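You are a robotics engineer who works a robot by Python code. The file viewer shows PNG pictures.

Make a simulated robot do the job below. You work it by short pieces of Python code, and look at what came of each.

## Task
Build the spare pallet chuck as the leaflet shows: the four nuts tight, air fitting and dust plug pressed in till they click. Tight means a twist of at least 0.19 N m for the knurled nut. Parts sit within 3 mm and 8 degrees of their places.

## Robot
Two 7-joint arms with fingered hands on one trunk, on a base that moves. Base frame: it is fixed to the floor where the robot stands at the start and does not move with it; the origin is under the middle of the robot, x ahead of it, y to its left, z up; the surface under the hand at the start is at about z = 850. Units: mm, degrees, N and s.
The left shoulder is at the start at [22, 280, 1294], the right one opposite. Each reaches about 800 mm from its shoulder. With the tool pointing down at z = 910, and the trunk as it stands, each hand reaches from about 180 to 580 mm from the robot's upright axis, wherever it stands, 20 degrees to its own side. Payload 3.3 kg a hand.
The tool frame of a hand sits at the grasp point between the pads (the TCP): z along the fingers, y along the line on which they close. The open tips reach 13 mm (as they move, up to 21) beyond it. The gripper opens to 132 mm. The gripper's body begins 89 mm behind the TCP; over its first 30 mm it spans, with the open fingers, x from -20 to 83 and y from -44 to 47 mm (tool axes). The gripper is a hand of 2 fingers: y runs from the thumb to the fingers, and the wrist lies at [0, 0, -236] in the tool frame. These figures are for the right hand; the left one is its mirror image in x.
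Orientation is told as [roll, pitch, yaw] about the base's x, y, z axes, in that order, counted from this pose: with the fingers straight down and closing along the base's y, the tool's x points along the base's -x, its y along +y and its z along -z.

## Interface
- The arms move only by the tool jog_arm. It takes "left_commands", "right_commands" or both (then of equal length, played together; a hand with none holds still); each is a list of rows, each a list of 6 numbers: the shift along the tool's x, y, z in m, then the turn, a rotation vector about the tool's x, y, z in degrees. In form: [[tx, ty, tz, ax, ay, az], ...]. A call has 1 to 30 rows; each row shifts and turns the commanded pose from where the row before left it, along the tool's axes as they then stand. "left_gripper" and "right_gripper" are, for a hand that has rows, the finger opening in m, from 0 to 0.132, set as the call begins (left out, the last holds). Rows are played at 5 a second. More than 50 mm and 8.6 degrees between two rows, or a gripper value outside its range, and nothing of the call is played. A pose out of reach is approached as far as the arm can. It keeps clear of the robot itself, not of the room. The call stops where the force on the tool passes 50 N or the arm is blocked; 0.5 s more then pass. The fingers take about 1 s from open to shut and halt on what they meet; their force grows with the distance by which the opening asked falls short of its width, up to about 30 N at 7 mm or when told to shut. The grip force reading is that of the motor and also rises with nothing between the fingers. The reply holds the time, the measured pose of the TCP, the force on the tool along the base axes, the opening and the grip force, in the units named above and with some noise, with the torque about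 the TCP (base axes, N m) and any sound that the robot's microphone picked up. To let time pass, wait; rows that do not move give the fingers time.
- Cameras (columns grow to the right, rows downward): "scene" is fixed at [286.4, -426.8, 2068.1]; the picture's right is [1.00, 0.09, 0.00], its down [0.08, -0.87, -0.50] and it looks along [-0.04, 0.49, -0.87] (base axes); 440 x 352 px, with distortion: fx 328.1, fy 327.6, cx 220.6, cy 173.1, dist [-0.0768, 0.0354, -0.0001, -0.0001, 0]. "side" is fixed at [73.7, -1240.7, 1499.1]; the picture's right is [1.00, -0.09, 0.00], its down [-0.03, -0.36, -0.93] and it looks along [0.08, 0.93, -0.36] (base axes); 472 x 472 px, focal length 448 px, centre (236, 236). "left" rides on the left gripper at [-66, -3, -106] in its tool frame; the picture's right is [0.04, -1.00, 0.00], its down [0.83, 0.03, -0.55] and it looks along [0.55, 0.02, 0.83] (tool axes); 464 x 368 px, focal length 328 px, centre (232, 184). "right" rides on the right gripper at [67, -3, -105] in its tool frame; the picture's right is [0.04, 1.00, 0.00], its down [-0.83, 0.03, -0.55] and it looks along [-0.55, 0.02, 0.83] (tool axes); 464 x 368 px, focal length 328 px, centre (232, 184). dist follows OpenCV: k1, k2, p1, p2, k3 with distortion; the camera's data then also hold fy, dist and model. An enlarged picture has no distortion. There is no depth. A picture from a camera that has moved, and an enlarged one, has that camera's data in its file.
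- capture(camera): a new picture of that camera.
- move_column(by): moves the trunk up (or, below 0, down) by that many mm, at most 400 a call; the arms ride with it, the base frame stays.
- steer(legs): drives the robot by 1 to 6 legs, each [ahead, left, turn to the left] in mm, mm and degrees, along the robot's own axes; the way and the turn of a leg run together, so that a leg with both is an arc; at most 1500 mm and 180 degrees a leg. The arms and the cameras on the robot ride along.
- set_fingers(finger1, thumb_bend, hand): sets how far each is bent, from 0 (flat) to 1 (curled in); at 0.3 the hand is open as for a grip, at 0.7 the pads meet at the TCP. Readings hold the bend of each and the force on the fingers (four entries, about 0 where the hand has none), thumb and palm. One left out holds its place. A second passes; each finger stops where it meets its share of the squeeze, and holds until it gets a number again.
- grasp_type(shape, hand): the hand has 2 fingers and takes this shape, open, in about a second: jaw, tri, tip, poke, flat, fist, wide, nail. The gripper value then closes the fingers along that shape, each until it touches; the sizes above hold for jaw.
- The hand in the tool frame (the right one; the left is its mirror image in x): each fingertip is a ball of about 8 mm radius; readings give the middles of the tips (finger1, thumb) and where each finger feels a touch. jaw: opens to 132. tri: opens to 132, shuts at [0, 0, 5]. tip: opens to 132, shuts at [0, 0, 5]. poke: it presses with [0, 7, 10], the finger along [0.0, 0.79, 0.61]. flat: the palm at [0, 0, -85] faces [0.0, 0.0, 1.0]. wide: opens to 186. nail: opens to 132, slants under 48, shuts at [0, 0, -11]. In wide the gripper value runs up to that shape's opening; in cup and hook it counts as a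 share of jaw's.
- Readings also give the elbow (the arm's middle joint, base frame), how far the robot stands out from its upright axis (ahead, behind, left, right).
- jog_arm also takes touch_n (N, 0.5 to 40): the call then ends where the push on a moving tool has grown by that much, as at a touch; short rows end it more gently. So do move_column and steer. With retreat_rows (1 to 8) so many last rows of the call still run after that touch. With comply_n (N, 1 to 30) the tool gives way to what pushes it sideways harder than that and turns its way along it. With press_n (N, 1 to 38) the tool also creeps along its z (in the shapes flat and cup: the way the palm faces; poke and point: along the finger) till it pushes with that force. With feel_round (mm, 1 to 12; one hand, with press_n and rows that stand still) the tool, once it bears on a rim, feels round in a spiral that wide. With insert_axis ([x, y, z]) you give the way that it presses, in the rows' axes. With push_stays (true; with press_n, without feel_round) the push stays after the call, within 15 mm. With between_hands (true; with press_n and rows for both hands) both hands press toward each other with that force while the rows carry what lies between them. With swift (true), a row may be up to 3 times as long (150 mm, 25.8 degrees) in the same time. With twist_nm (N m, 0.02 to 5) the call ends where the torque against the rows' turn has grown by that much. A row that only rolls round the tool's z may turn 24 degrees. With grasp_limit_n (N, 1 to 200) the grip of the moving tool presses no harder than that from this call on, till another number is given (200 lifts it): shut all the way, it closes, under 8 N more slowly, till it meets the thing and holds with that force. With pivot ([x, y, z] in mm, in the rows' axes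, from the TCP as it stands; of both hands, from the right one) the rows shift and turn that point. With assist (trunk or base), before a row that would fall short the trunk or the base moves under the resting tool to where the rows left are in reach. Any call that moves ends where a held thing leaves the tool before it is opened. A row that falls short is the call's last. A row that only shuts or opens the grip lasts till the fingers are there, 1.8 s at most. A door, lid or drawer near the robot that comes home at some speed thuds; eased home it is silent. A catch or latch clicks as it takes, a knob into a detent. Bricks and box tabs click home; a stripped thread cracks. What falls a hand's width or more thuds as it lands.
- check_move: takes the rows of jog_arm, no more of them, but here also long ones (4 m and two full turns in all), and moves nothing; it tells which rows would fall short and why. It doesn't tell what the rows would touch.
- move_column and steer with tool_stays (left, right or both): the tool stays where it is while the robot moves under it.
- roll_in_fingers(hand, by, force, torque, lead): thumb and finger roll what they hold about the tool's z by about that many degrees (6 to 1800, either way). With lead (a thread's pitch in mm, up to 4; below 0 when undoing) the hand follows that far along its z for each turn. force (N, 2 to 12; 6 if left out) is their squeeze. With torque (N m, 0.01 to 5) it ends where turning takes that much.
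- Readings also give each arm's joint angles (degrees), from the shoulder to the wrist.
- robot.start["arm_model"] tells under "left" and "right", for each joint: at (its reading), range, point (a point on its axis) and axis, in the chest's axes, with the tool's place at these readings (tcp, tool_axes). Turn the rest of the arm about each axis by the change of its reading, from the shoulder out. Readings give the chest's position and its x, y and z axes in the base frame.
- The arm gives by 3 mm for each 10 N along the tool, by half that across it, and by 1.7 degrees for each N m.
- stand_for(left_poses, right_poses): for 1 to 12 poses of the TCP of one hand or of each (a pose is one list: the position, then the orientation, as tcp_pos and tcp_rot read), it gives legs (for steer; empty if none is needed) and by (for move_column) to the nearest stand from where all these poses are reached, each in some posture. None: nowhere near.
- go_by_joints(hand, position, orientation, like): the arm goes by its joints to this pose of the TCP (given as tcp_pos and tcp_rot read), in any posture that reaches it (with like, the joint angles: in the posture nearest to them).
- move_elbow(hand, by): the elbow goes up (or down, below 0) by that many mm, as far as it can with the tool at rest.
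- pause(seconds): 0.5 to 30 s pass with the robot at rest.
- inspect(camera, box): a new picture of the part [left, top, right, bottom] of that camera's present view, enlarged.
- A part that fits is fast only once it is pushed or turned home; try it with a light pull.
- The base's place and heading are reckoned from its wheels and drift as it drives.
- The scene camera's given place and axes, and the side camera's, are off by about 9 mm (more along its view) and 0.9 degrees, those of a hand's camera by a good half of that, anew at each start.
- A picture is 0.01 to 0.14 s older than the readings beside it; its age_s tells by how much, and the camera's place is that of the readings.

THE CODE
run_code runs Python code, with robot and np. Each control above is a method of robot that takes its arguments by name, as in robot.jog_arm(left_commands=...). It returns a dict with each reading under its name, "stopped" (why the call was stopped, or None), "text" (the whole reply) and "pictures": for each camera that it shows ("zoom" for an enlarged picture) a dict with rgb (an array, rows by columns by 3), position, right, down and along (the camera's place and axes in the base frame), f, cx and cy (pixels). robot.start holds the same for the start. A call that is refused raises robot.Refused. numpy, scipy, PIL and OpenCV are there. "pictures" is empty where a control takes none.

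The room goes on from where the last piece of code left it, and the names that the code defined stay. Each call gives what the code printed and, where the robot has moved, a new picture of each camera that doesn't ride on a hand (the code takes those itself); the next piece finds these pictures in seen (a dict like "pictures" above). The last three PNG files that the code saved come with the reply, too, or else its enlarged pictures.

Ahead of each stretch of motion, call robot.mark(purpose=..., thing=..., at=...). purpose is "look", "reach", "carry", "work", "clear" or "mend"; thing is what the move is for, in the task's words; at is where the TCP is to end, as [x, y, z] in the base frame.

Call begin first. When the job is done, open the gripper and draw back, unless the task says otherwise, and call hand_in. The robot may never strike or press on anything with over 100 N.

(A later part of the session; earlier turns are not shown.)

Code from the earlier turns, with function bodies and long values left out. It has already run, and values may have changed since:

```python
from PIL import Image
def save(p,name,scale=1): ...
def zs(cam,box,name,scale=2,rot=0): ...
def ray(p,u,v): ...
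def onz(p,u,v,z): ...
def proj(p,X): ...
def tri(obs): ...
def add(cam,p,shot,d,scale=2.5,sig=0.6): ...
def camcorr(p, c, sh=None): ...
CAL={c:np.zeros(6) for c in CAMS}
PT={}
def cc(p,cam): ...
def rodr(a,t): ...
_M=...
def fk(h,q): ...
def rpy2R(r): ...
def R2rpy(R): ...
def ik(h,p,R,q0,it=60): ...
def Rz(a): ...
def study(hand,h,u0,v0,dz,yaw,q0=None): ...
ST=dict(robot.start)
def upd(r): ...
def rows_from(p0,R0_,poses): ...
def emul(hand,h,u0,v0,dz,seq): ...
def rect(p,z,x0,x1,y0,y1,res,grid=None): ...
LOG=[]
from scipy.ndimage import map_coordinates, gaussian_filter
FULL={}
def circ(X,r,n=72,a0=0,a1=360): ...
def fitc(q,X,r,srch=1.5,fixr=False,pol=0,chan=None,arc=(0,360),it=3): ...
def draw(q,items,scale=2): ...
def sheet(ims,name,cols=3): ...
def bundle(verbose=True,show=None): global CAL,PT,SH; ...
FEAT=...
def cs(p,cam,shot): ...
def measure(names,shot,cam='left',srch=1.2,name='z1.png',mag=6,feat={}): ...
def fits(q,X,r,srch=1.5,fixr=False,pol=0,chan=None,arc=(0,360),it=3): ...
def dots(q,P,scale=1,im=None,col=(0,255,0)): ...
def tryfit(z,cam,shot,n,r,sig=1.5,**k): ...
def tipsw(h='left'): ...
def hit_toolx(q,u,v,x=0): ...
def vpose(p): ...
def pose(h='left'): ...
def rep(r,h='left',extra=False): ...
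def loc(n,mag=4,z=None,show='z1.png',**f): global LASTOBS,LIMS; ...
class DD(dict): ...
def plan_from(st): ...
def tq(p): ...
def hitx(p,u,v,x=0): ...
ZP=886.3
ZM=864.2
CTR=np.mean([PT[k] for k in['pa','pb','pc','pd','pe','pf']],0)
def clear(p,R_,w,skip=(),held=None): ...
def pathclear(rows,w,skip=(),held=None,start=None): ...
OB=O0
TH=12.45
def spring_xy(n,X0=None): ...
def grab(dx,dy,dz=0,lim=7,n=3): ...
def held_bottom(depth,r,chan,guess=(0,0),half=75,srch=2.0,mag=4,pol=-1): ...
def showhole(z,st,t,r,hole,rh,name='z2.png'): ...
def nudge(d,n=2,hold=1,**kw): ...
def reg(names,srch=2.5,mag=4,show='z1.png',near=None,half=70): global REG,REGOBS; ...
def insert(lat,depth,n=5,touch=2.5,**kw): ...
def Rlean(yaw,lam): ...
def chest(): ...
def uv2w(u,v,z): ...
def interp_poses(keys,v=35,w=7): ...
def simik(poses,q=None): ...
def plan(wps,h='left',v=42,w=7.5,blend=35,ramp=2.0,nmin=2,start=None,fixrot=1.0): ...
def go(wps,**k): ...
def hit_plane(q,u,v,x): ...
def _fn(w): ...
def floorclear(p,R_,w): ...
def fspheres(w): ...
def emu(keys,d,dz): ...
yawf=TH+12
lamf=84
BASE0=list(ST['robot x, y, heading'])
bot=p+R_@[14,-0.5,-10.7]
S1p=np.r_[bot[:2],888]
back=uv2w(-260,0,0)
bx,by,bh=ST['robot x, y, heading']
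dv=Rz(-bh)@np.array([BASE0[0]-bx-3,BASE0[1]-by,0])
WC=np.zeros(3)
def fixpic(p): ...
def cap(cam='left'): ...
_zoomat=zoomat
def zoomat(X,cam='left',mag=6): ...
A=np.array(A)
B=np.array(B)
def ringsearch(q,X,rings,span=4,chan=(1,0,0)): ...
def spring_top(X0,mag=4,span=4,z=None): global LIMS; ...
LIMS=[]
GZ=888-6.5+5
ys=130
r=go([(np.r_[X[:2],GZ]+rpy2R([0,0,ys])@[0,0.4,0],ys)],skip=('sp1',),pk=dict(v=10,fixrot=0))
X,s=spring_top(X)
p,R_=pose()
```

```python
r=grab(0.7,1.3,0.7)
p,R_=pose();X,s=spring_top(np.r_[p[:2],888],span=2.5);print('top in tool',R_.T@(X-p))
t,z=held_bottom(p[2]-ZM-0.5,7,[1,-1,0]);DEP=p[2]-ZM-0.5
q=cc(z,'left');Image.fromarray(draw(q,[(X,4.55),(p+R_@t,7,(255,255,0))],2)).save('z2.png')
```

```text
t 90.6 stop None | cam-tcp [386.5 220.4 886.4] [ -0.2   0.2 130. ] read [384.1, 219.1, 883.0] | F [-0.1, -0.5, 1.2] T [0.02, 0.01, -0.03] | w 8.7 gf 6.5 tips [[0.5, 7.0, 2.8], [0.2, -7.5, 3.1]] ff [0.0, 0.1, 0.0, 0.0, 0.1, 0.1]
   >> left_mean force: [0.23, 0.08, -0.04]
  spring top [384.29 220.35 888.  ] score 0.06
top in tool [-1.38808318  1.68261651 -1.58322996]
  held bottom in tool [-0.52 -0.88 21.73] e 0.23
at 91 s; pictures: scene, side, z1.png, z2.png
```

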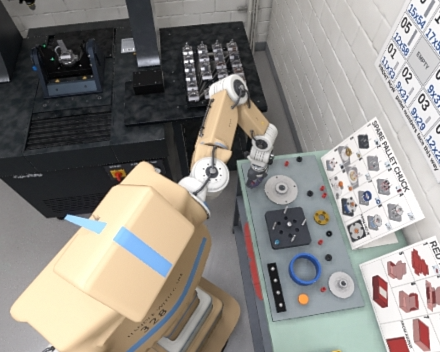

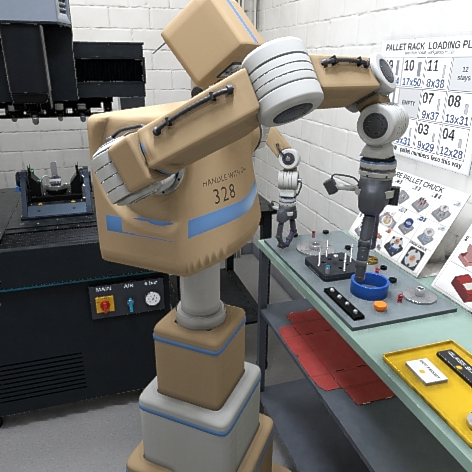

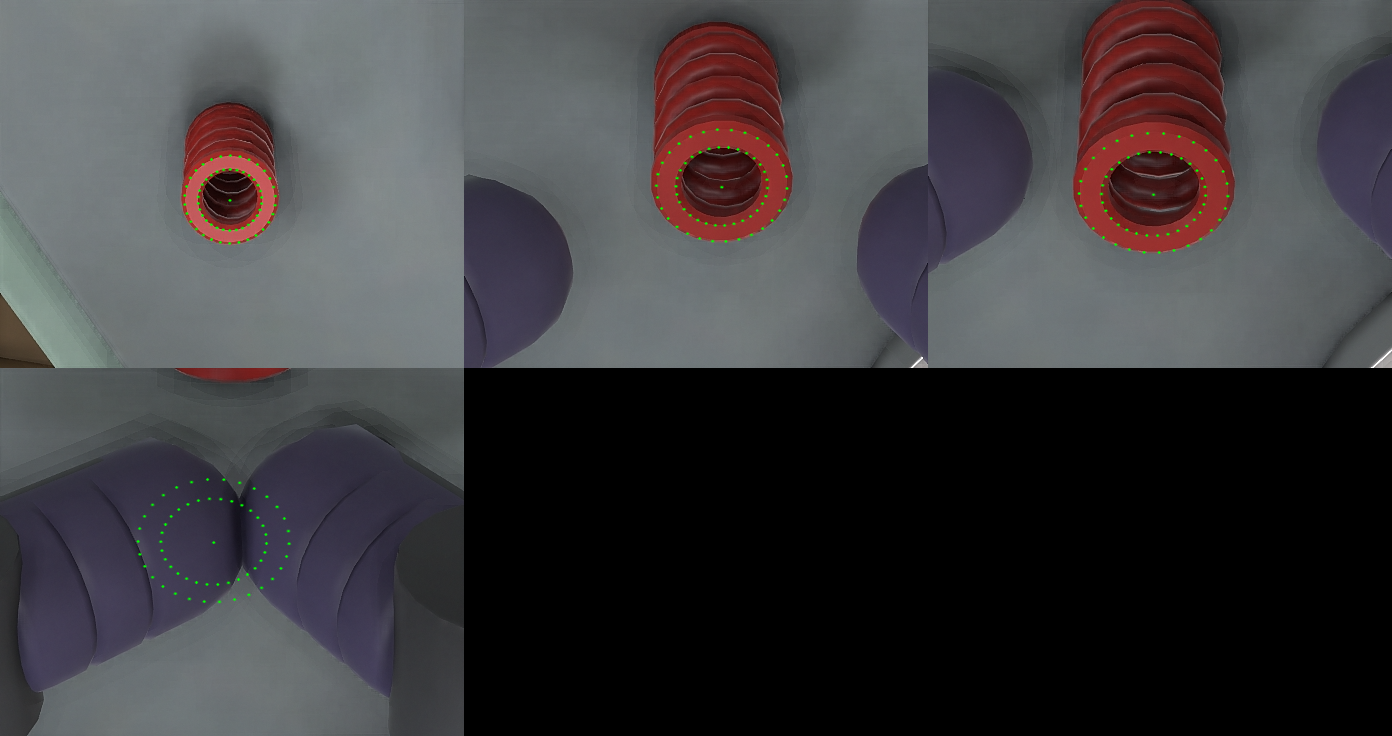

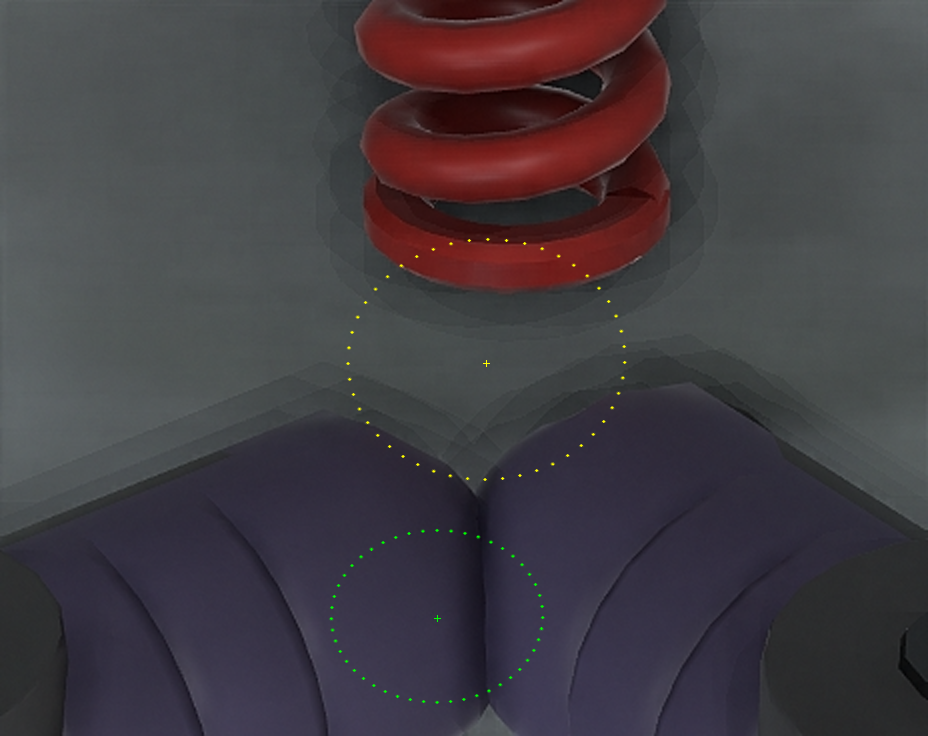

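```python
cap();save(FULL['left'],'z1.png',2)
p,R_=pose();z=zoomat(p+R_@[-18,0,15],'left',3);save(z,'z2.png',2);LZ=cc(z,'left')
cap('side');SZ=zoomat(p+R_@[-18,0,15],'side',12);save(SZ,'z3.png',2)
print(LOG[-1])
```

```text
t: 90.6
left_tcp_pos: [384.1, 219.1, 883.0]
left_tcp_rot: [-0.2, 0.2, 130.1]
left_contact_force: [-0.1, -0.5, 1.2]
left_mean force: [0.23, 0.08, -0.04]
left_ft_torque: [0.02, 0.01, -0.03]
left_gripper_width: 8.7
left_gripper_force: 6.5
left_shape: jaw
left_bend: [0.71, 0.68]
left_finger forces: [0.0, 0.1, 0.0, 0.0, 0.1, 0.1]
left_fingertips: [[0.5, 7.0, 2.8], [0.2, -7.5, 3.1]]
left_joint angles: [74.2, 116.1, -123.8, 113.4, -41.8, -10.7, -31.5]
left_elbow: [256.1, 273.6, 1340.5]
right_tcp_pos: [376.1, -527.2, 1165.1]
right_tcp_rot: [-0.2, 0.1, -28.2]
right_contact_force: [0.4, -0.2, -0.3]
right_mean force: [0.12, 0.19, 0.11]
right_ft_torque: [0.0, 0.01, 0.04]
right_gripper_width: 131.7
right_gripper_force: 0.1
right_shape: jaw
right_bend: [0.3, 0.3]
right_finger forces: [0.1, 0.0, 0.1, 0.1, 0.0, 0.0]
right_fingertips: [[0.0, 74.3, 4.6], [0.0, -74.0, 5.1]]
right_joint angles: [120.5, 3.8, -103.7, 81.6, -83.5, 31.5, 75.9]
right_elbow: [185.9, -625.8, 1469.1]
left joints allow a turn about the tool's z of: [140.0, -210.0]
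trunk travel left (down, up): [-606.0, 155.0]
robot x, y, heading: [72.9, -255.0, -28.1]
stands out: [443.0, 298.0, 627.0, 337.0]
chest position: [76.9, -252.5, 1325.9]
chest axes: [[0.8812, -0.4726, -0.0063], [0.4726, 0.8813, -0.0023], [0.0066, -0.001, 1.0]]
at 91 s; pictures: z1.png, z2.png, z3.png
```

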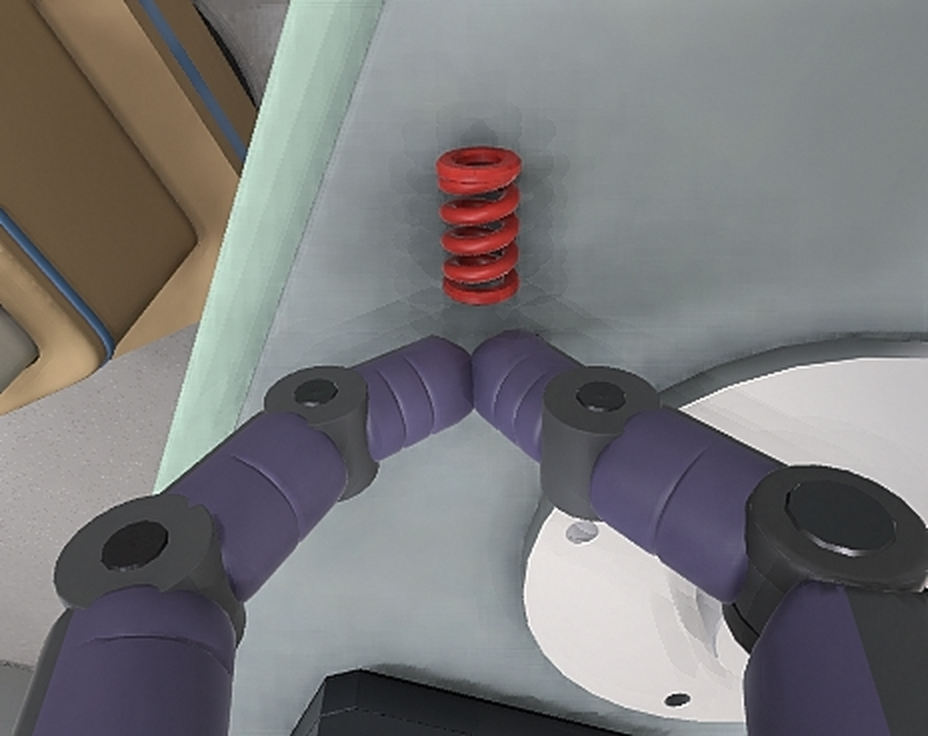

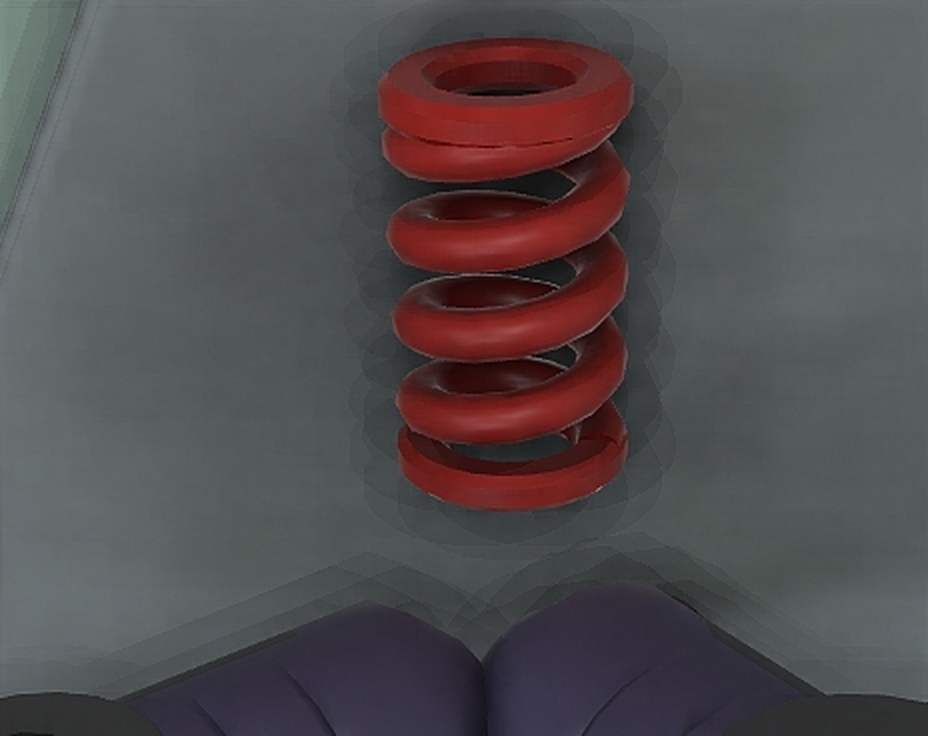

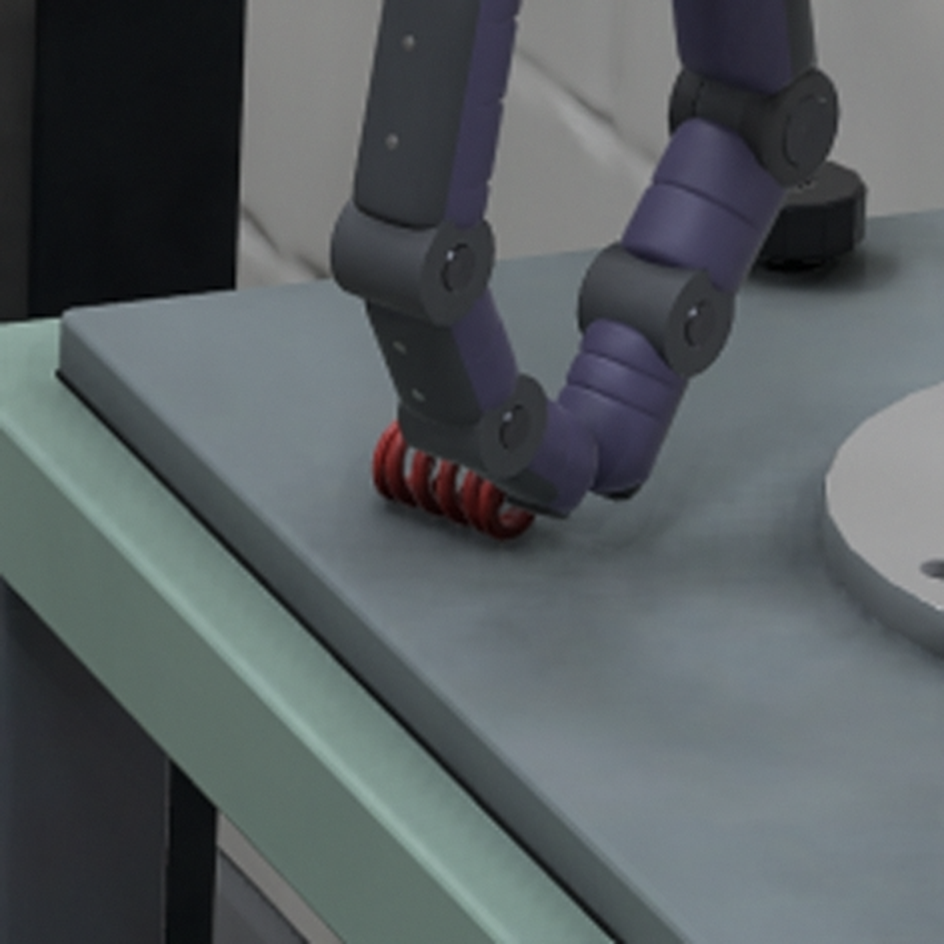

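```python
FEAT['cv1']['r']=FEAT['cv4']['r']=FEAT['cv2']['r']=FEAT['cv3']['r']=3.9
st=reg(['cv1','cv4'],srch=3.5)
print('spring (as first measured) in the tool at closing',st[1].T@(np.array([385.23,219.98,881.5])-st[0]))
LZ=camcorr(z,CAL['left'],REG)
for zz in(870.2,871.2,872.2):
    E2=onz(LZ,506/2,78/2,zz);E1=onz(LZ,513/2,452/2,zz);print(zz,E1.round(1),E2.round(1),np.linalg.norm(E2-E1).round(2),'dia',np.linalg.norm(onz(LZ,378/2,92/2,zz)-onz(LZ,634/2,92/2,zz)).round(2),np.linalg.norm(onz(LZ,398/2,448/2,zz)-onz(LZ,629/2,448/2,zz)).round(2))
```

```text
reg ['cv1', 'cv4'] [-1.09 -0.87 -0.34 -0.    0.02 -0.07] rms 0.38
spring (as first measured) in the tool at closing [-0.54979682 -0.35606294  4.67852239]
870.2 [379.7 230.2 870.2] [365.1 248.  870.2] 23.03 dia 14.23 14.29
871.2 [379.4 230.6 871.2] [364.9 248.2 871.2] 22.82 dia 14.1 14.16
872.2 [379.1 230.9 872.2] [364.7 248.4 872.2] 22.61 dia 13.97 14.03
at 91 s; pictures: z1.png
```

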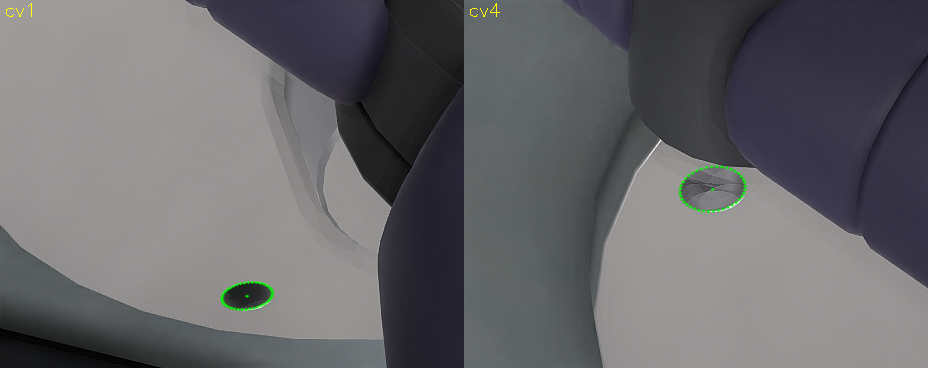

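```python
ZS=ZM+7
E2=onz(LZ,506/2,74/2,ZS);E1=onz(LZ,513/2,458/2,ZS);ax=(E2-E1)/np.linalg.norm(E2-E1);az=np.degrees(np.arctan2(ax[1],ax[0]));print(E1,E2,az)
del OB['sp1']
G=E2-ax*9;yp=az;Rp=Rlean(yp,0);Pp=np.r_[G[:2],ZM-3.1]-Rp@[-0.5,-0.5,0]
robot.mark(purpose='mend',thing='spring',at=[float(x) for x in Pp])
r=go([(st[0]+[0,0,14],130),(np.r_[Pp[:2],905],yp)],pk=dict(v=14,blend=8,start=st))
r=rep(robot.grasp_type(shape='nail',hand='left'));SHAPE='nail'
r=rep(robot.jog_arm(left_commands=[[0.]*6],left_gripper=0.025))
st=reg(['cv1','cv4'],srch=3.5,show=None)
r=go([(Pp+[0,0,3.5],yp)],pk=dict(v=14,start=st,fixrot=0))
p,R_=pose();z=zoomat(G,'left',3);q=cc(z,'left');Image.fromarray(draw(q,[(E1,0),(E2,0),(p+R_@[0,0,-10.5],0,(255,255,0))])).save('z1.png')
```

```text
[379.65681348 230.24383071 871.2       ] [364.79442918 248.38025128 871.2       ] 129.33383929998786
t 91.6 stop stopped in row 1 (left hand): the held thing left the tool; the commanded pose is now the measured one | cam-tcp [386.8 220.7 886.8] [ -0.2   0.2 130. ] read [384.4, 219.4, 883.4] | F [-0.7, -0.6, 0.4] T [-0.01, -0.01, 0.02] | w 0.0 gf 7.2 tips [[0.7, 5.8, 5.0], [0.0, -4.5, 3.4]] ff [0.1, 0.0, 0.0, 0.1, 0.0, 0.0]
   >> stopped in row 1 (left hand): the held thing left the tool; the commanded pose is now the measured one
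   rows 5 clear (25.5, 'cov', 0) err cam [ 15.1 -21.  -18.5] read [ 15.2 -21.1 -18.4] q [74.1, 116.2, -123.6, 113.4, -41.9, -10.6, -31.6]
t 92.5 stop None | cam-tcp [386.9 220.7 886.9] [ -0.2   0.2 130. ] read [384.5, 219.4, 883.5] | F [0.5, -0.1, 0.6] T [-0.02, 0.0, 0.0] | w 123.6 gf 0.1 tips [[0.1, 69.9, 7.3], [0.2, -71.2, 5.3]] ff [0.0, 0.0, 0.0, 0.0, 0.1, 0.1]
t 95.1 stop None | cam-tcp [386.9 220.7 886.9] [ -0.2   0.2 130. ] read [384.4, 219.4, 883.5] | F [-0.7, -1.0, -0.1] T [0.03, 0.0, 0.01] | w 26.2 gf 0.2 tips [[0.1, 21.0, -10.6], [1.0, -22.1, -12.3]] ff [0.0, 0.0, 0.0, 0.0, 0.0, 0.1]
   >> left_mean force: [0.07, 0.05, 0.2]
  reg ['cv1', 'cv4'] [-1.19 -0.93 -0.34 -0.    0.02 -0.07] rms 0.41
t 96.4 stop None | cam-tcp [371.9 240.4 862.8] [ -0.2   0.2 130. ] read [369.2, 241.3, 859.5] | F [0.2, 0.3, 0.6] T [0.02, 0.01, -0.03] | w 25.8 gf 0.0 tips [[0.1, 21.0, -10.6], [-0.1, -21.3, -11.7]] ff [0.0, 0.0, 0.1, 0.0, 0.0, 0.0]
   rows 5 clear (24.5, 'cov', 1) err cam [ 0.2 -1.3 -2.1] read [-0.   0.9 -2. ] q [75.1, 115.2, -132.4, 107.9, -33.6, -8.6, -36.4]
at 96 s; pictures: scene, side, z1.png
```

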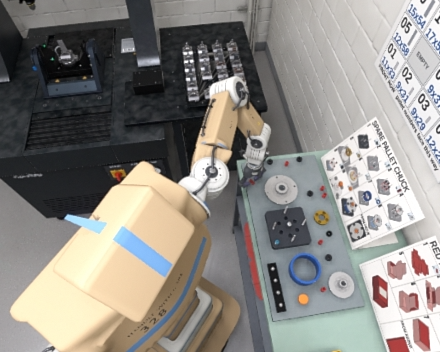

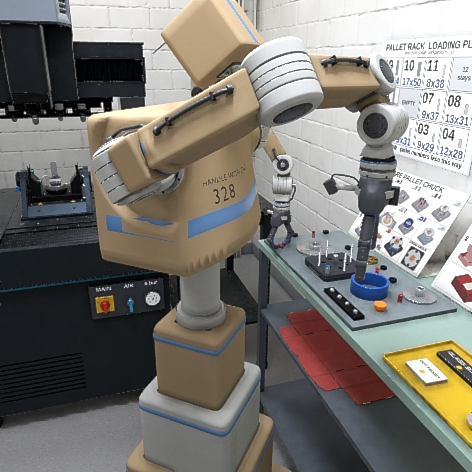

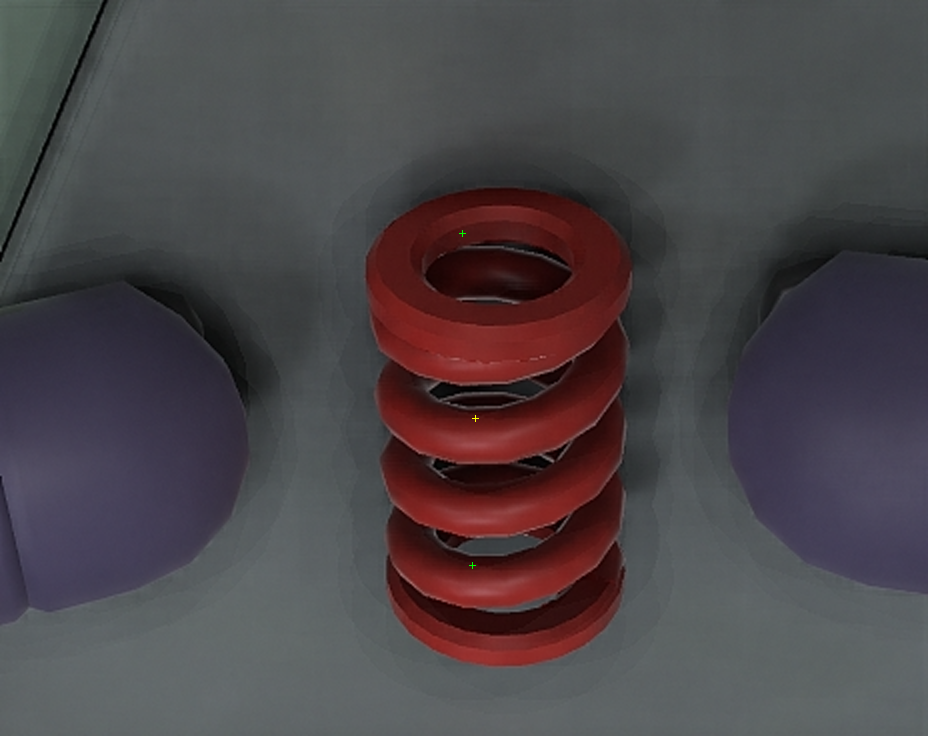

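```python
import time
print({k:(v if not isinstance(v,dict) else '...') for k,v in ST.items() if k not in ('text','pictures')})
print(OB.keys())
p=cap('left'); save(p,'a.png',2)
```

```text
{'stopped': None, 't': 96.4, 'left_tcp_pos': [369.2, 241.3, 859.5], 'left_tcp_rot': [-0.2, 0.2, 130.0], 'left_contact_force': [0.2, 0.3, 0.6], 'left_ft_torque': [0.02, 0.01, -0.03], 'left_gripper_width': 25.8, 'left_gripper_force': 0.0, 'left_shape': 'nail', 'left_bend': [0.68, 0.52], 'left_finger forces': [0.0, 0.0, 0.1, 0.0, 0.0, 0.0], 'left_fingertips': [[0.1, 21.0, -10.6], [-0.1, -21.3, -11.7]], 'left_joint angles': [75.1, 115.2, -132.4, 107.9, -33.6, -8.6, -36.4], 'left_elbow': [260.7, 271.7, 1338.3], 'right_tcp_pos': [376.1, -527.3, 1165.1], 'right_tcp_rot': [-0.2, 0.1, -28.2], 'right_contact_force': [0.2, 0.3, -0.3], 'right_ft_torque': [-0.01, 0.01, 0.04], 'right_gripper_width': 131.7, 'right_gripper_force': 0.1, 'right_shape': 'jaw', 'right_bend': [0.3, 0.3], 'right_finger forces': [0.1, 0.1, 0.0, 0.0, 0.0, 0.0], 'right_fingertips': [[0.0, 74.3, 4.6], [0.0, -74.0, 5.1]], 'right_joint angles': [120.4, 3.8, -103.7, 81.5, -83.5, 31.5, 75.8], 'right_elbow': [185.9, -625.8, 1469.1], 'trunk travel left (down, up)': [-608.0, 153.0], 'robot x, y, heading': [72.9, -255.0, -28.1], 'stands out': [443.0, 298.0, 647.0, 337.0], 'chest position': [76.8, -252.4, 1325.9], 'chest axes': [[0.8812, -0.4726, -0.0063], [0.4726, 0.8813, -0.0023], [0.0066, -0.001, 1.0]], 'arm_model': '...', "left joints allow a turn about the tool's z of": [140.0, -230.0], 'left_mean force': [0.07, 0.05, 0.2], 'right_mean force': [0.21, 0.04, 0.08], 'left_touch': [[0.1, 5.5, -11.2], [0.0, -7.1, -10.5]], 'heard': 'snap', 'stopped in row 8 (left hand)': "the force on the tool changed by as much as was asked; the commanded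 pose now lies on the row's line, as far along as the tool got", 'stopped in row 4 (left hand)': 'the held thing left the tool; the commanded pose is now the measured one', 'left hand out of reach, approached as far as the arm can': 'row 9 (row 9: joint 3, 4 at its end (1 is at the shoulder); short by 5.0 mm and 3.0 degrees)', 'stopped in row 3 (left hand)': "the force on the tool changed by as much as was asked; the commanded pose now lies on the row's line, as far along as the tool got", 'stopped in row 1 (left hand)': 'the held thing left the tool; the commanded pose is now the measured one'}
dict_keys(['sN', 'sL', 'sF', 'sR', 'post', 'fit', 'stand', 'sp2', 'sp3', 'sp4', 'sp5', 'sp6', 'n1', 'b1', 'n2', 'b2', 'n3', 'b3', 'n4', 'b4', 'ring', 'pisd', 'pis', 'plug', 'cage', 'cov', 'covh'])
at 96 s; pictures: a.png
```

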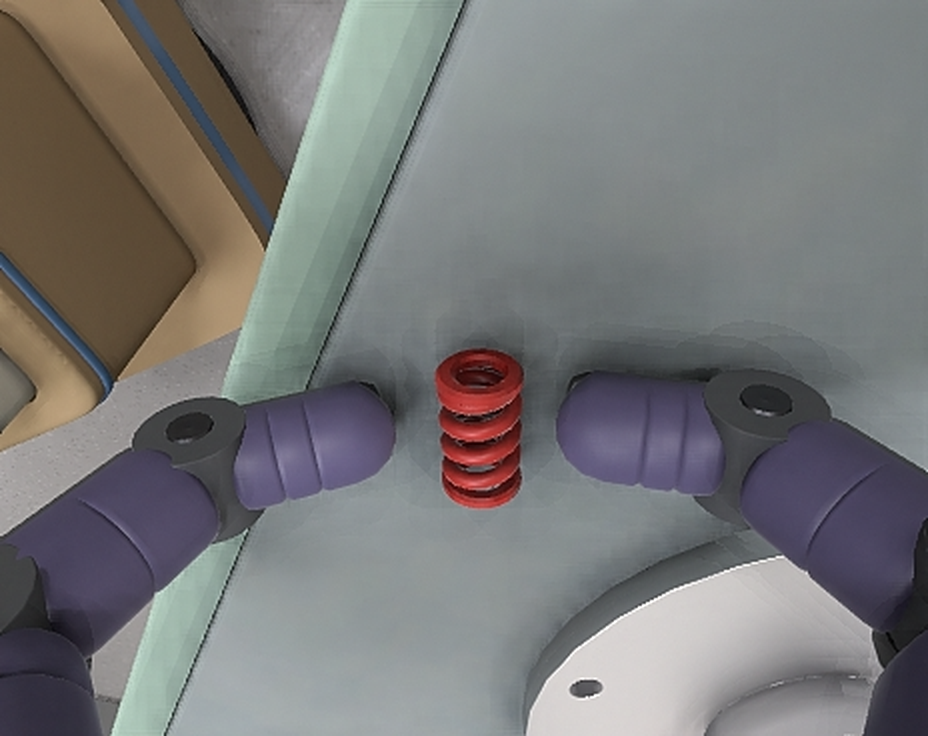

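```python
robot.mark(purpose='mend',thing='spring',at=[372,240,861])
r=rep(robot.jog_arm(left_commands=[[0.]*6]*6,press_n=3))
print(r.get('left_mean force'))
save(FULL['left'],'a.png',2)
```

```text
t 98.1 stop None | cam-tcp [372.  241.  861.9] [ -0.1   0.3 130. ] read [370.0, 241.6, 859.0] | F [0.3, -0.5, 3.6] T [-0.03, 0.05, 0.0] | w 25.8 gf 0.0 tips [[0.0, 19.4, -11.2], [-0.1, -21.3, -11.7]] ff [2.8, 0.1, 0.0, 0.1, 1.0, 0.0]
   >> left_mean force: [0.3, -0.15, 1.65]
   >> left_touch: [[-0.2, 16.4, -3.3], [-0.1, -21.3, -3.1]]
[0.3, -0.15, 1.65]
at 98 s; pictures: scene, side, a.png
```

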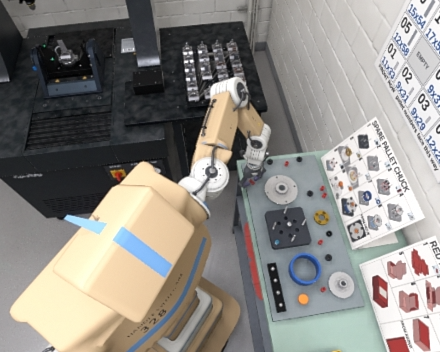

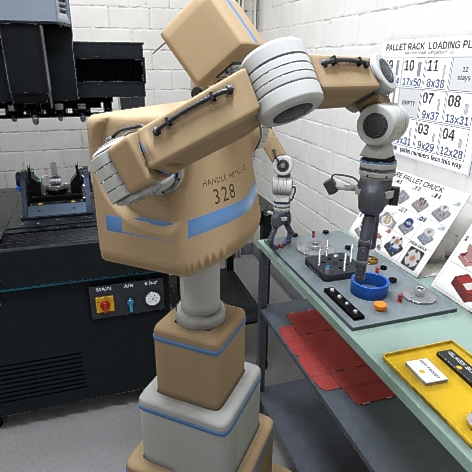

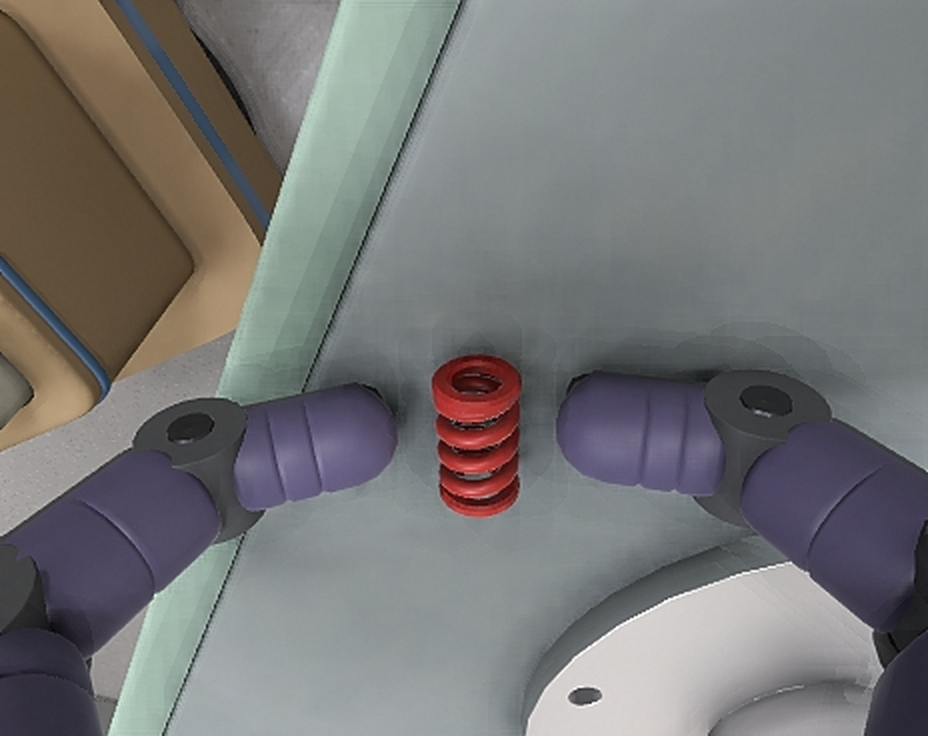

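```python
r=rep(robot.jog_arm(left_commands=[[0.]*6]*6,left_gripper=0,grasp_limit_n=5,press_n=3))
print(r.get('left_touch'))
save(FULL['left'],'a.png',2)
```

```text
t 99.5 stop None | cam-tcp [371.9 241.1 861.7] [ -0.1   0.3 130. ] read [369.9, 241.7, 858.9] | F [-1.0, 0.2, 0.3] T [-0.02, 0.01, -0.06] | w 10.1 gf 5.2 tips [[0.1, 11.3, -11.2], [-0.7, -13.7, -12.3]] ff [3.7, 0.1, 0.0, 0.0, 3.7, 0.0]
   >> left_mean force: [-0.13, -0.12, 3.17]
   >> left_touch: [[0.5, 5.9, -10.0], [0.3, -7.8, -11.8]]
[[0.5, 5.9, -10.0], [0.3, -7.8, -11.8]]
at 100 s; pictures: scene, side, a.png
```

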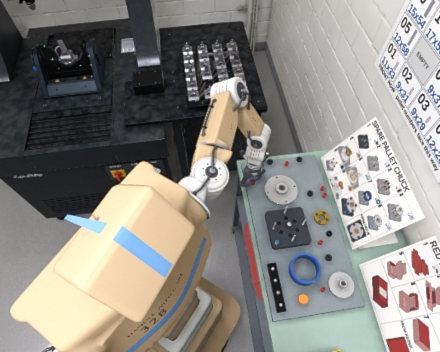

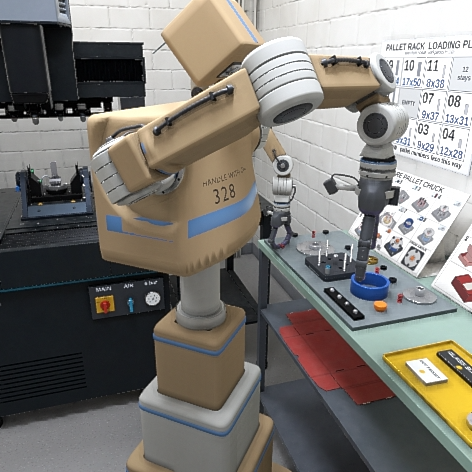

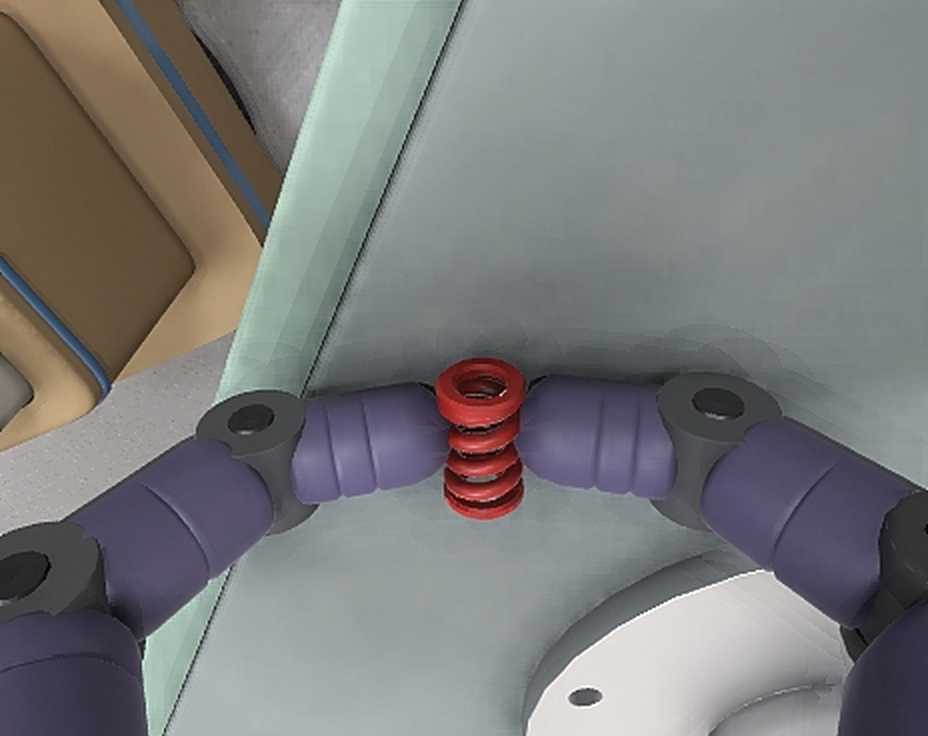

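```python
robot.mark(purpose='mend',thing='spring',at=[370,241,960])
dz=[3,6,8,8,8,12,16,20,14,6]
r=rep(robot.jog_arm(left_commands=[[0,0,-d/1000,0,0,0] for d in dz]))
print(r.get('left_touch'))
save(FULL['left'],'a.png',2)
```

```text
t 101.8 stop None | cam-tcp [368.9 239.6 961.7] [ -0.3   0.2 130.1] read [369.0, 240.5, 958.6] | F [0.7, -0.8, -0.2] T [-0.01, 0.01, 0.01] | w 8.9 gf 4.7 tips [[0.1, 11.3, -11.2], [-0.7, -13.7, -12.3]] ff [3.7, 0.0, 0.2, 0.0, 3.8, 0.0]
   >> left_touch: [[0.1, 4.7, -11.1], [0.3, -8.0, -12.4]]
[[0.1, 4.7, -11.1], [0.3, -8.0, -12.4]]
at 102 s; pictures: scene, side, a.png
```

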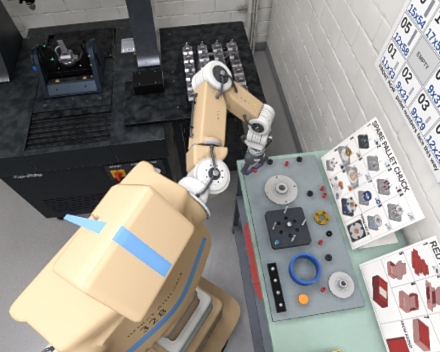

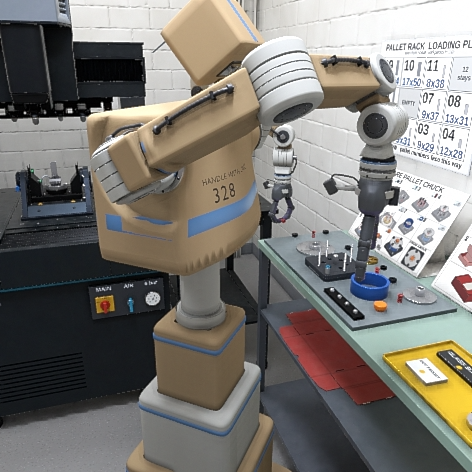

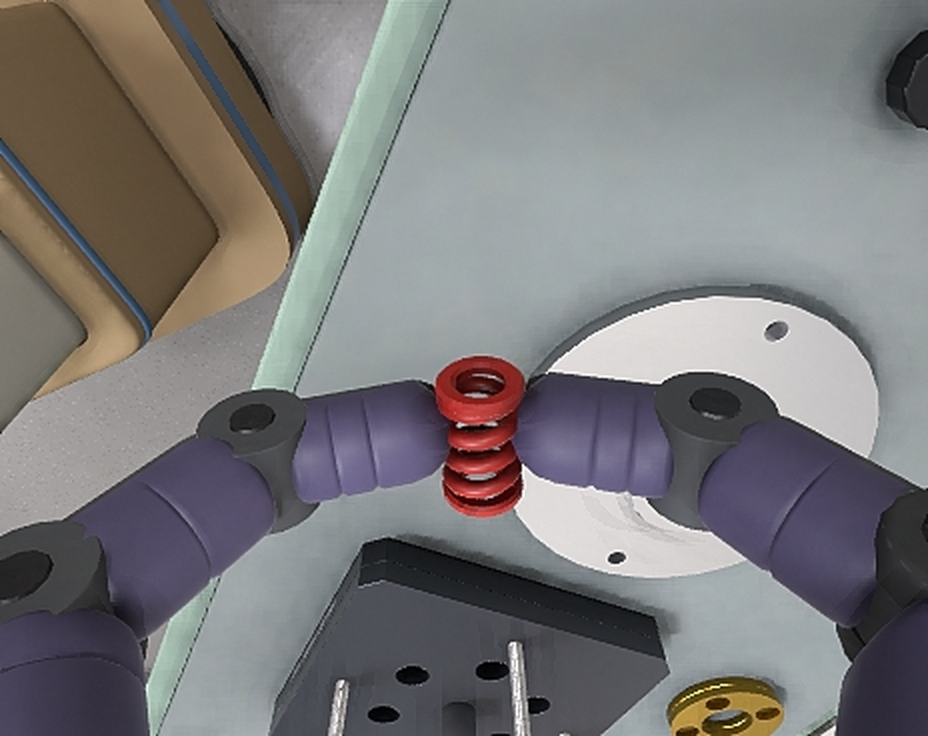

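```python
print(_fn(9).round(1))
print(_M['left']['rng'])
W2U=lambda X:Rz(-TH)@np.array(X,float)
for n in ['pa','pb','sN','sL','fh']:
    X=PT.get(n); 
    if X is not None: print(n,W2U(X).round(1))
print(W2U(CTR), W2U(pose()[0]))
print([l for l in LOG if 'nail' in l][:1])
```

```text
[[  0.   12.7 -10.5   8.3]
 [  0.   16.5 -11.9   8.7]
 [  0.   20.4 -13.3   9.1]
 [  0.   24.2 -14.8   9.6]
 [  0.   28.  -16.2  10. ]
 [  0.   31.9 -17.6  10.4]
 [  0.   35.7 -19.   10.8]
 [  0.   35.7 -19.   10.8]
 [  0.   38.7 -23.7  11.1]
 [  0.   41.7 -28.3  11.4]
 [  0.   44.7 -33.   11.6]
 [  0.   47.6 -37.7  11.9]
 [  0.   50.6 -42.3  12.2]
 [  0.   53.6 -47.   12.5]
 [  0.   53.6 -47.   12.5]
 [  0.   49.3 -54.5  13.1]
 [  0.   45.1 -62.   13.7]
 [  0.   40.8 -69.5  14.2]
 [  0.   36.5 -77.   14.8]
 [  0.   32.3 -84.5  15.4]
 [  0.   28.  -92.   16. ]
 [  0.  -12.7 -10.5   8.3]
 [  0.  -16.5 -11.9   8.7]
 [  0.  -20.4 -13.3   9.1]
 [  0.  -24.2 -14.8   9.6]
 [  0.  -28.  -16.2  10. ]
 [  0.  -31.9 -17.6  10.4]
 [  0.  -35.7 -19.   10.8]
 [  0.  -35.7 -19.   10.8]
 [  0.  -38.7 -23.7  11.1]
 [  0.  -41.7 -28.3  11.4]
 [  0.  -44.7 -33.   11.6]
 [  0.  -47.6 -37.7  11.9]
 [  0.  -50.6 -42.3  12.2]
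 [  0.  -53.6 -47.   12.5]
 [  0.  -53.6 -47.   12.5]
 [  0.  -49.3 -54.5  13.1]
 [  0.  -45.1 -62.   13.7]
 [  0.  -40.8 -69.5  14.2]
 [  0.  -36.5 -77.   14.8]
 [  0.  -32.3 -84.5  15.4]
 [  0.  -28.  -92.   16. ]]
[[ -66.  170.]
 [ -23.  147.]
 [-147.  147.]
 [   2.  144.]
 [ -84.   84.]
 [-115.  115.]
 [-172.  172.]]
pa [481.6 -85.5 886.3]
pb [481.6 -49.4 886.3]
sN [454.7 -67.4 946.2]
sL [512.7  -9.3 946.2]
fh [ 452.7 -127.7  886.3]
[512.85007296 -67.48769805 886.28564626] [411.92388919 154.42533105 961.74027819]
['t: 51.8\nleft_tcp_pos: [502.8, 26.9, 985.9]\nleft_tcp_rot: [-0.3, 8.0, 38.1]\nleft_contact_force: [-0.5, -0.3, -1.4]\nleft_ft_torque: [-0.02, -0.03, 0.0]\nleft_gripper_width: 125.3\nleft_gripper_force: 0.0\nleft_shape: nail\nleft_bend: [0.32, 0.32]\nleft_finger forces: [0.1, 0.0, 0.0, 0.0, 0.0, 0.1]\nleft_fingertips: [[0.8, 71.2, 7.3], [0.1, -72.3, 6.8]]\nleft_joint angles: [101.5, 84.5, -111.0, 118.7, -79.3, 3.8, -80.0]\nleft_elbow: [409.4, 212.7, 1323.0]\nright_tcp_pos: [382.5, -525.3, 1165.0]\nright_tcp_rot: [-0.2, 0.2, -28.0]\nright_contact_force: [0.5, -0.1, -0.1]\nright_ft_torque: [-0.01, 0.0, 0.04]\nright_gripper_width: 131.7\nright_gripper_force: 0.1\nright_shape: jaw\nright_bend: [0.3, 0.3]\nright_finger forces: [0.0, 0.1, 0.0, 0.0, 0.0, 0.0]\nright_fingertips: [[0.0, 74.3, 4.6], [0.0, -74.0, 5.1]]\nright_joint angles: [120.7, 3.8, -103.5, 81.8, -83.7, 31.6, 76.1]\nright_elbow: [190.7, -623.6, 1468.9]\ntrunk travel left (down, up): [-606.0, 155.0]\nrobot x, y, heading: [77.8, -253.9, -28.1]\nstands out: [443.0, 295.0, 634.0, 337.0]\nchest position: [81.5, -253.2, 1325.3]\nchest axes: [[0.8823, -0.4707, -0.0076], [0.4707, 0.8823, -0.002], [0.0076, -0.0018, 1.0]]']
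at 102 s; pictures: none, as the robot has not moved
```

```python
p,R_=pose()
z=zoomat(p+R_@np.array([3,-1,-11.]),'left',4); q=tq(z); Z0=z
save(z,'a.png',2)
print(z['f'],z['cx'],z['cy'])
SHAPE='nail'
for n in ['pb','pa']:
  for dy in [-20,-10,0,10,20,30]:
    out=[]
    for lam in [75,80,84,90]:
        Rf=Rlean(TH+dy,lam); best=(99,)
        for hz in [10,12,20,40,60]:
            E=np.r_[PT[n][:2],ZP+hz]-Rf@np.array([0,-1,-11.])
            c=clear(E,Rf,9,skip=('plate',)); 
            if c[0]<best[0]: best=c
        E=np.r_[PT[n][:2],ZP+10]-Rf@np.array([0,-1,-11.])
        out.append((lam,best,clear(E,Rf,18,skip=('plate',)),floorclear(E,Rf,9)))
    print(n,dy,out)
```

```text
1311.4 204.0 40.0
pb -20 [(75, (-0.6, 'sN'), (2.2, 'sN'), 22.2), (80, (-0.8, 'sN'), (2.1, 'sN'), 13.0), (84, (-0.8, 'sN'), (2.0, 'sN'), -2.4), (90, (-0.8, 'sN'), (2.0, 'sN'), -25.9)]
pb -10 [(75, (4.8, 'sN'), (7.5, 'sN'), 22.2), (80, (4.7, 'sN'), (7.5, 'sN'), 13.0), (84, (4.6, 'sN'), (7.4, 'sN'), -2.4), (90, (4.6, 'sN'), (7.4, 'sN'), -25.9)]
pb 0 [(75, (6.8, 'fit'), (4.2, 'fit'), 22.2), (80, (7.0, 'fit'), (4.3, 'fit'), 13.0), (84, (7.0, 'fit'), (4.4, 'fit'), -2.4), (90, (7.1, 'fit'), (4.5, 'fit'), -25.9)]
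pb 10 [(75, (1.2, 'fit'), (-1.3, 'fit'), 22.2), (80, (1.0, 'fit'), (-1.6, 'fit'), 13.0), (84, (0.9, 'fit'), (-1.7, 'fit'), -2.4), (90, (0.8, 'fit'), (-1.7, 'fit'), -25.9)]
pb 20 [(75, (-0.7, 'fit'), (-2.5, 'fit'), 22.2), (80, (-1.2, 'fit'), (-3.0, 'fit'), 13.0), (84, (-1.5, 'fit'), (-3.3, 'fit'), -2.4), (90, (-1.6, 'fit'), (-3.4, 'fit'), -25.9)]
pb 30 [(75, (-5.7, 'fit'), (-6.9, 'fit'), 22.2), (80, (-6.3, 'fit'), (-7.5, 'fit'), 13.0), (84, (-6.5, 'fit'), (-7.7, 'fit'), -2.4), (90, (-6.6, 'fit'), (-7.9, 'fit'), -25.9)]
pa -20 [(75, (-8.7, 'fit'), (-11.4, 'fit'), 22.2), (80, (-8.6, 'fit'), (-11.4, 'fit'), 13.0), (84, (-8.5, 'fit'), (-11.4, 'fit'), -2.4), (90, (-8.4, 'fit'), (-11.4, 'fit'), -25.9)]
pa -10 [(75, (-11.9, 'fit'), (-11.9, 'fit'), 22.2), (80, (-11.9, 'fit'), (-11.9, 'fit'), 13.0), (84, (-11.9, 'fit'), (-11.9, 'fit'), -2.4), (90, (-11.9, 'fit'), (-11.9, 'fit'), -25.9)]
pa 0 [(75, (-11.9, 'fit'), (-10.5, 'fit'), 22.2), (80, (-11.9, 'fit'), (-10.7, 'fit'), 13.0), (84, (-11.9, 'fit'), (-10.8, 'fit'), -2.4), (90, (-11.9, 'fit'), (-10.8, 'fit'), -25.9)]
pa 10 [(75, (-6.7, 'fit'), (-4.6, 'fit'), 22.2), (80, (-6.3, 'fit'), (-4.3, 'fit'), 13.0), (84, (-6.0, 'fit'), (-4.1, 'fit'), -2.4), (90, (-5.9, 'fit'), (-4.0, 'fit'), -25.9)]
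pa 20 [(75, (-4.4, 'fit'), (-2.7, 'fit'), 22.2), (80, (-3.9, 'fit'), (-2.3, 'fit'), 13.0), (84, (-3.6, 'fit'), (-2.1, 'fit'), -2.4), (90, (-3.5, 'fit'), (-1.9, 'fit'), -25.9)]
pa 30 [(75, (-4.6, 'sN'), (-2.7, 'sN'), 22.2), (80, (-4.7, 'sN'), (-2.8, 'sN'), 13.0), (84, (-4.8, 'sN'), (-2.8, 'sN'), -2.4), (90, (-4.8, 'sN'), (-2.9, 'sN'), -25.9)]
at 102 s; pictures: a.png
```

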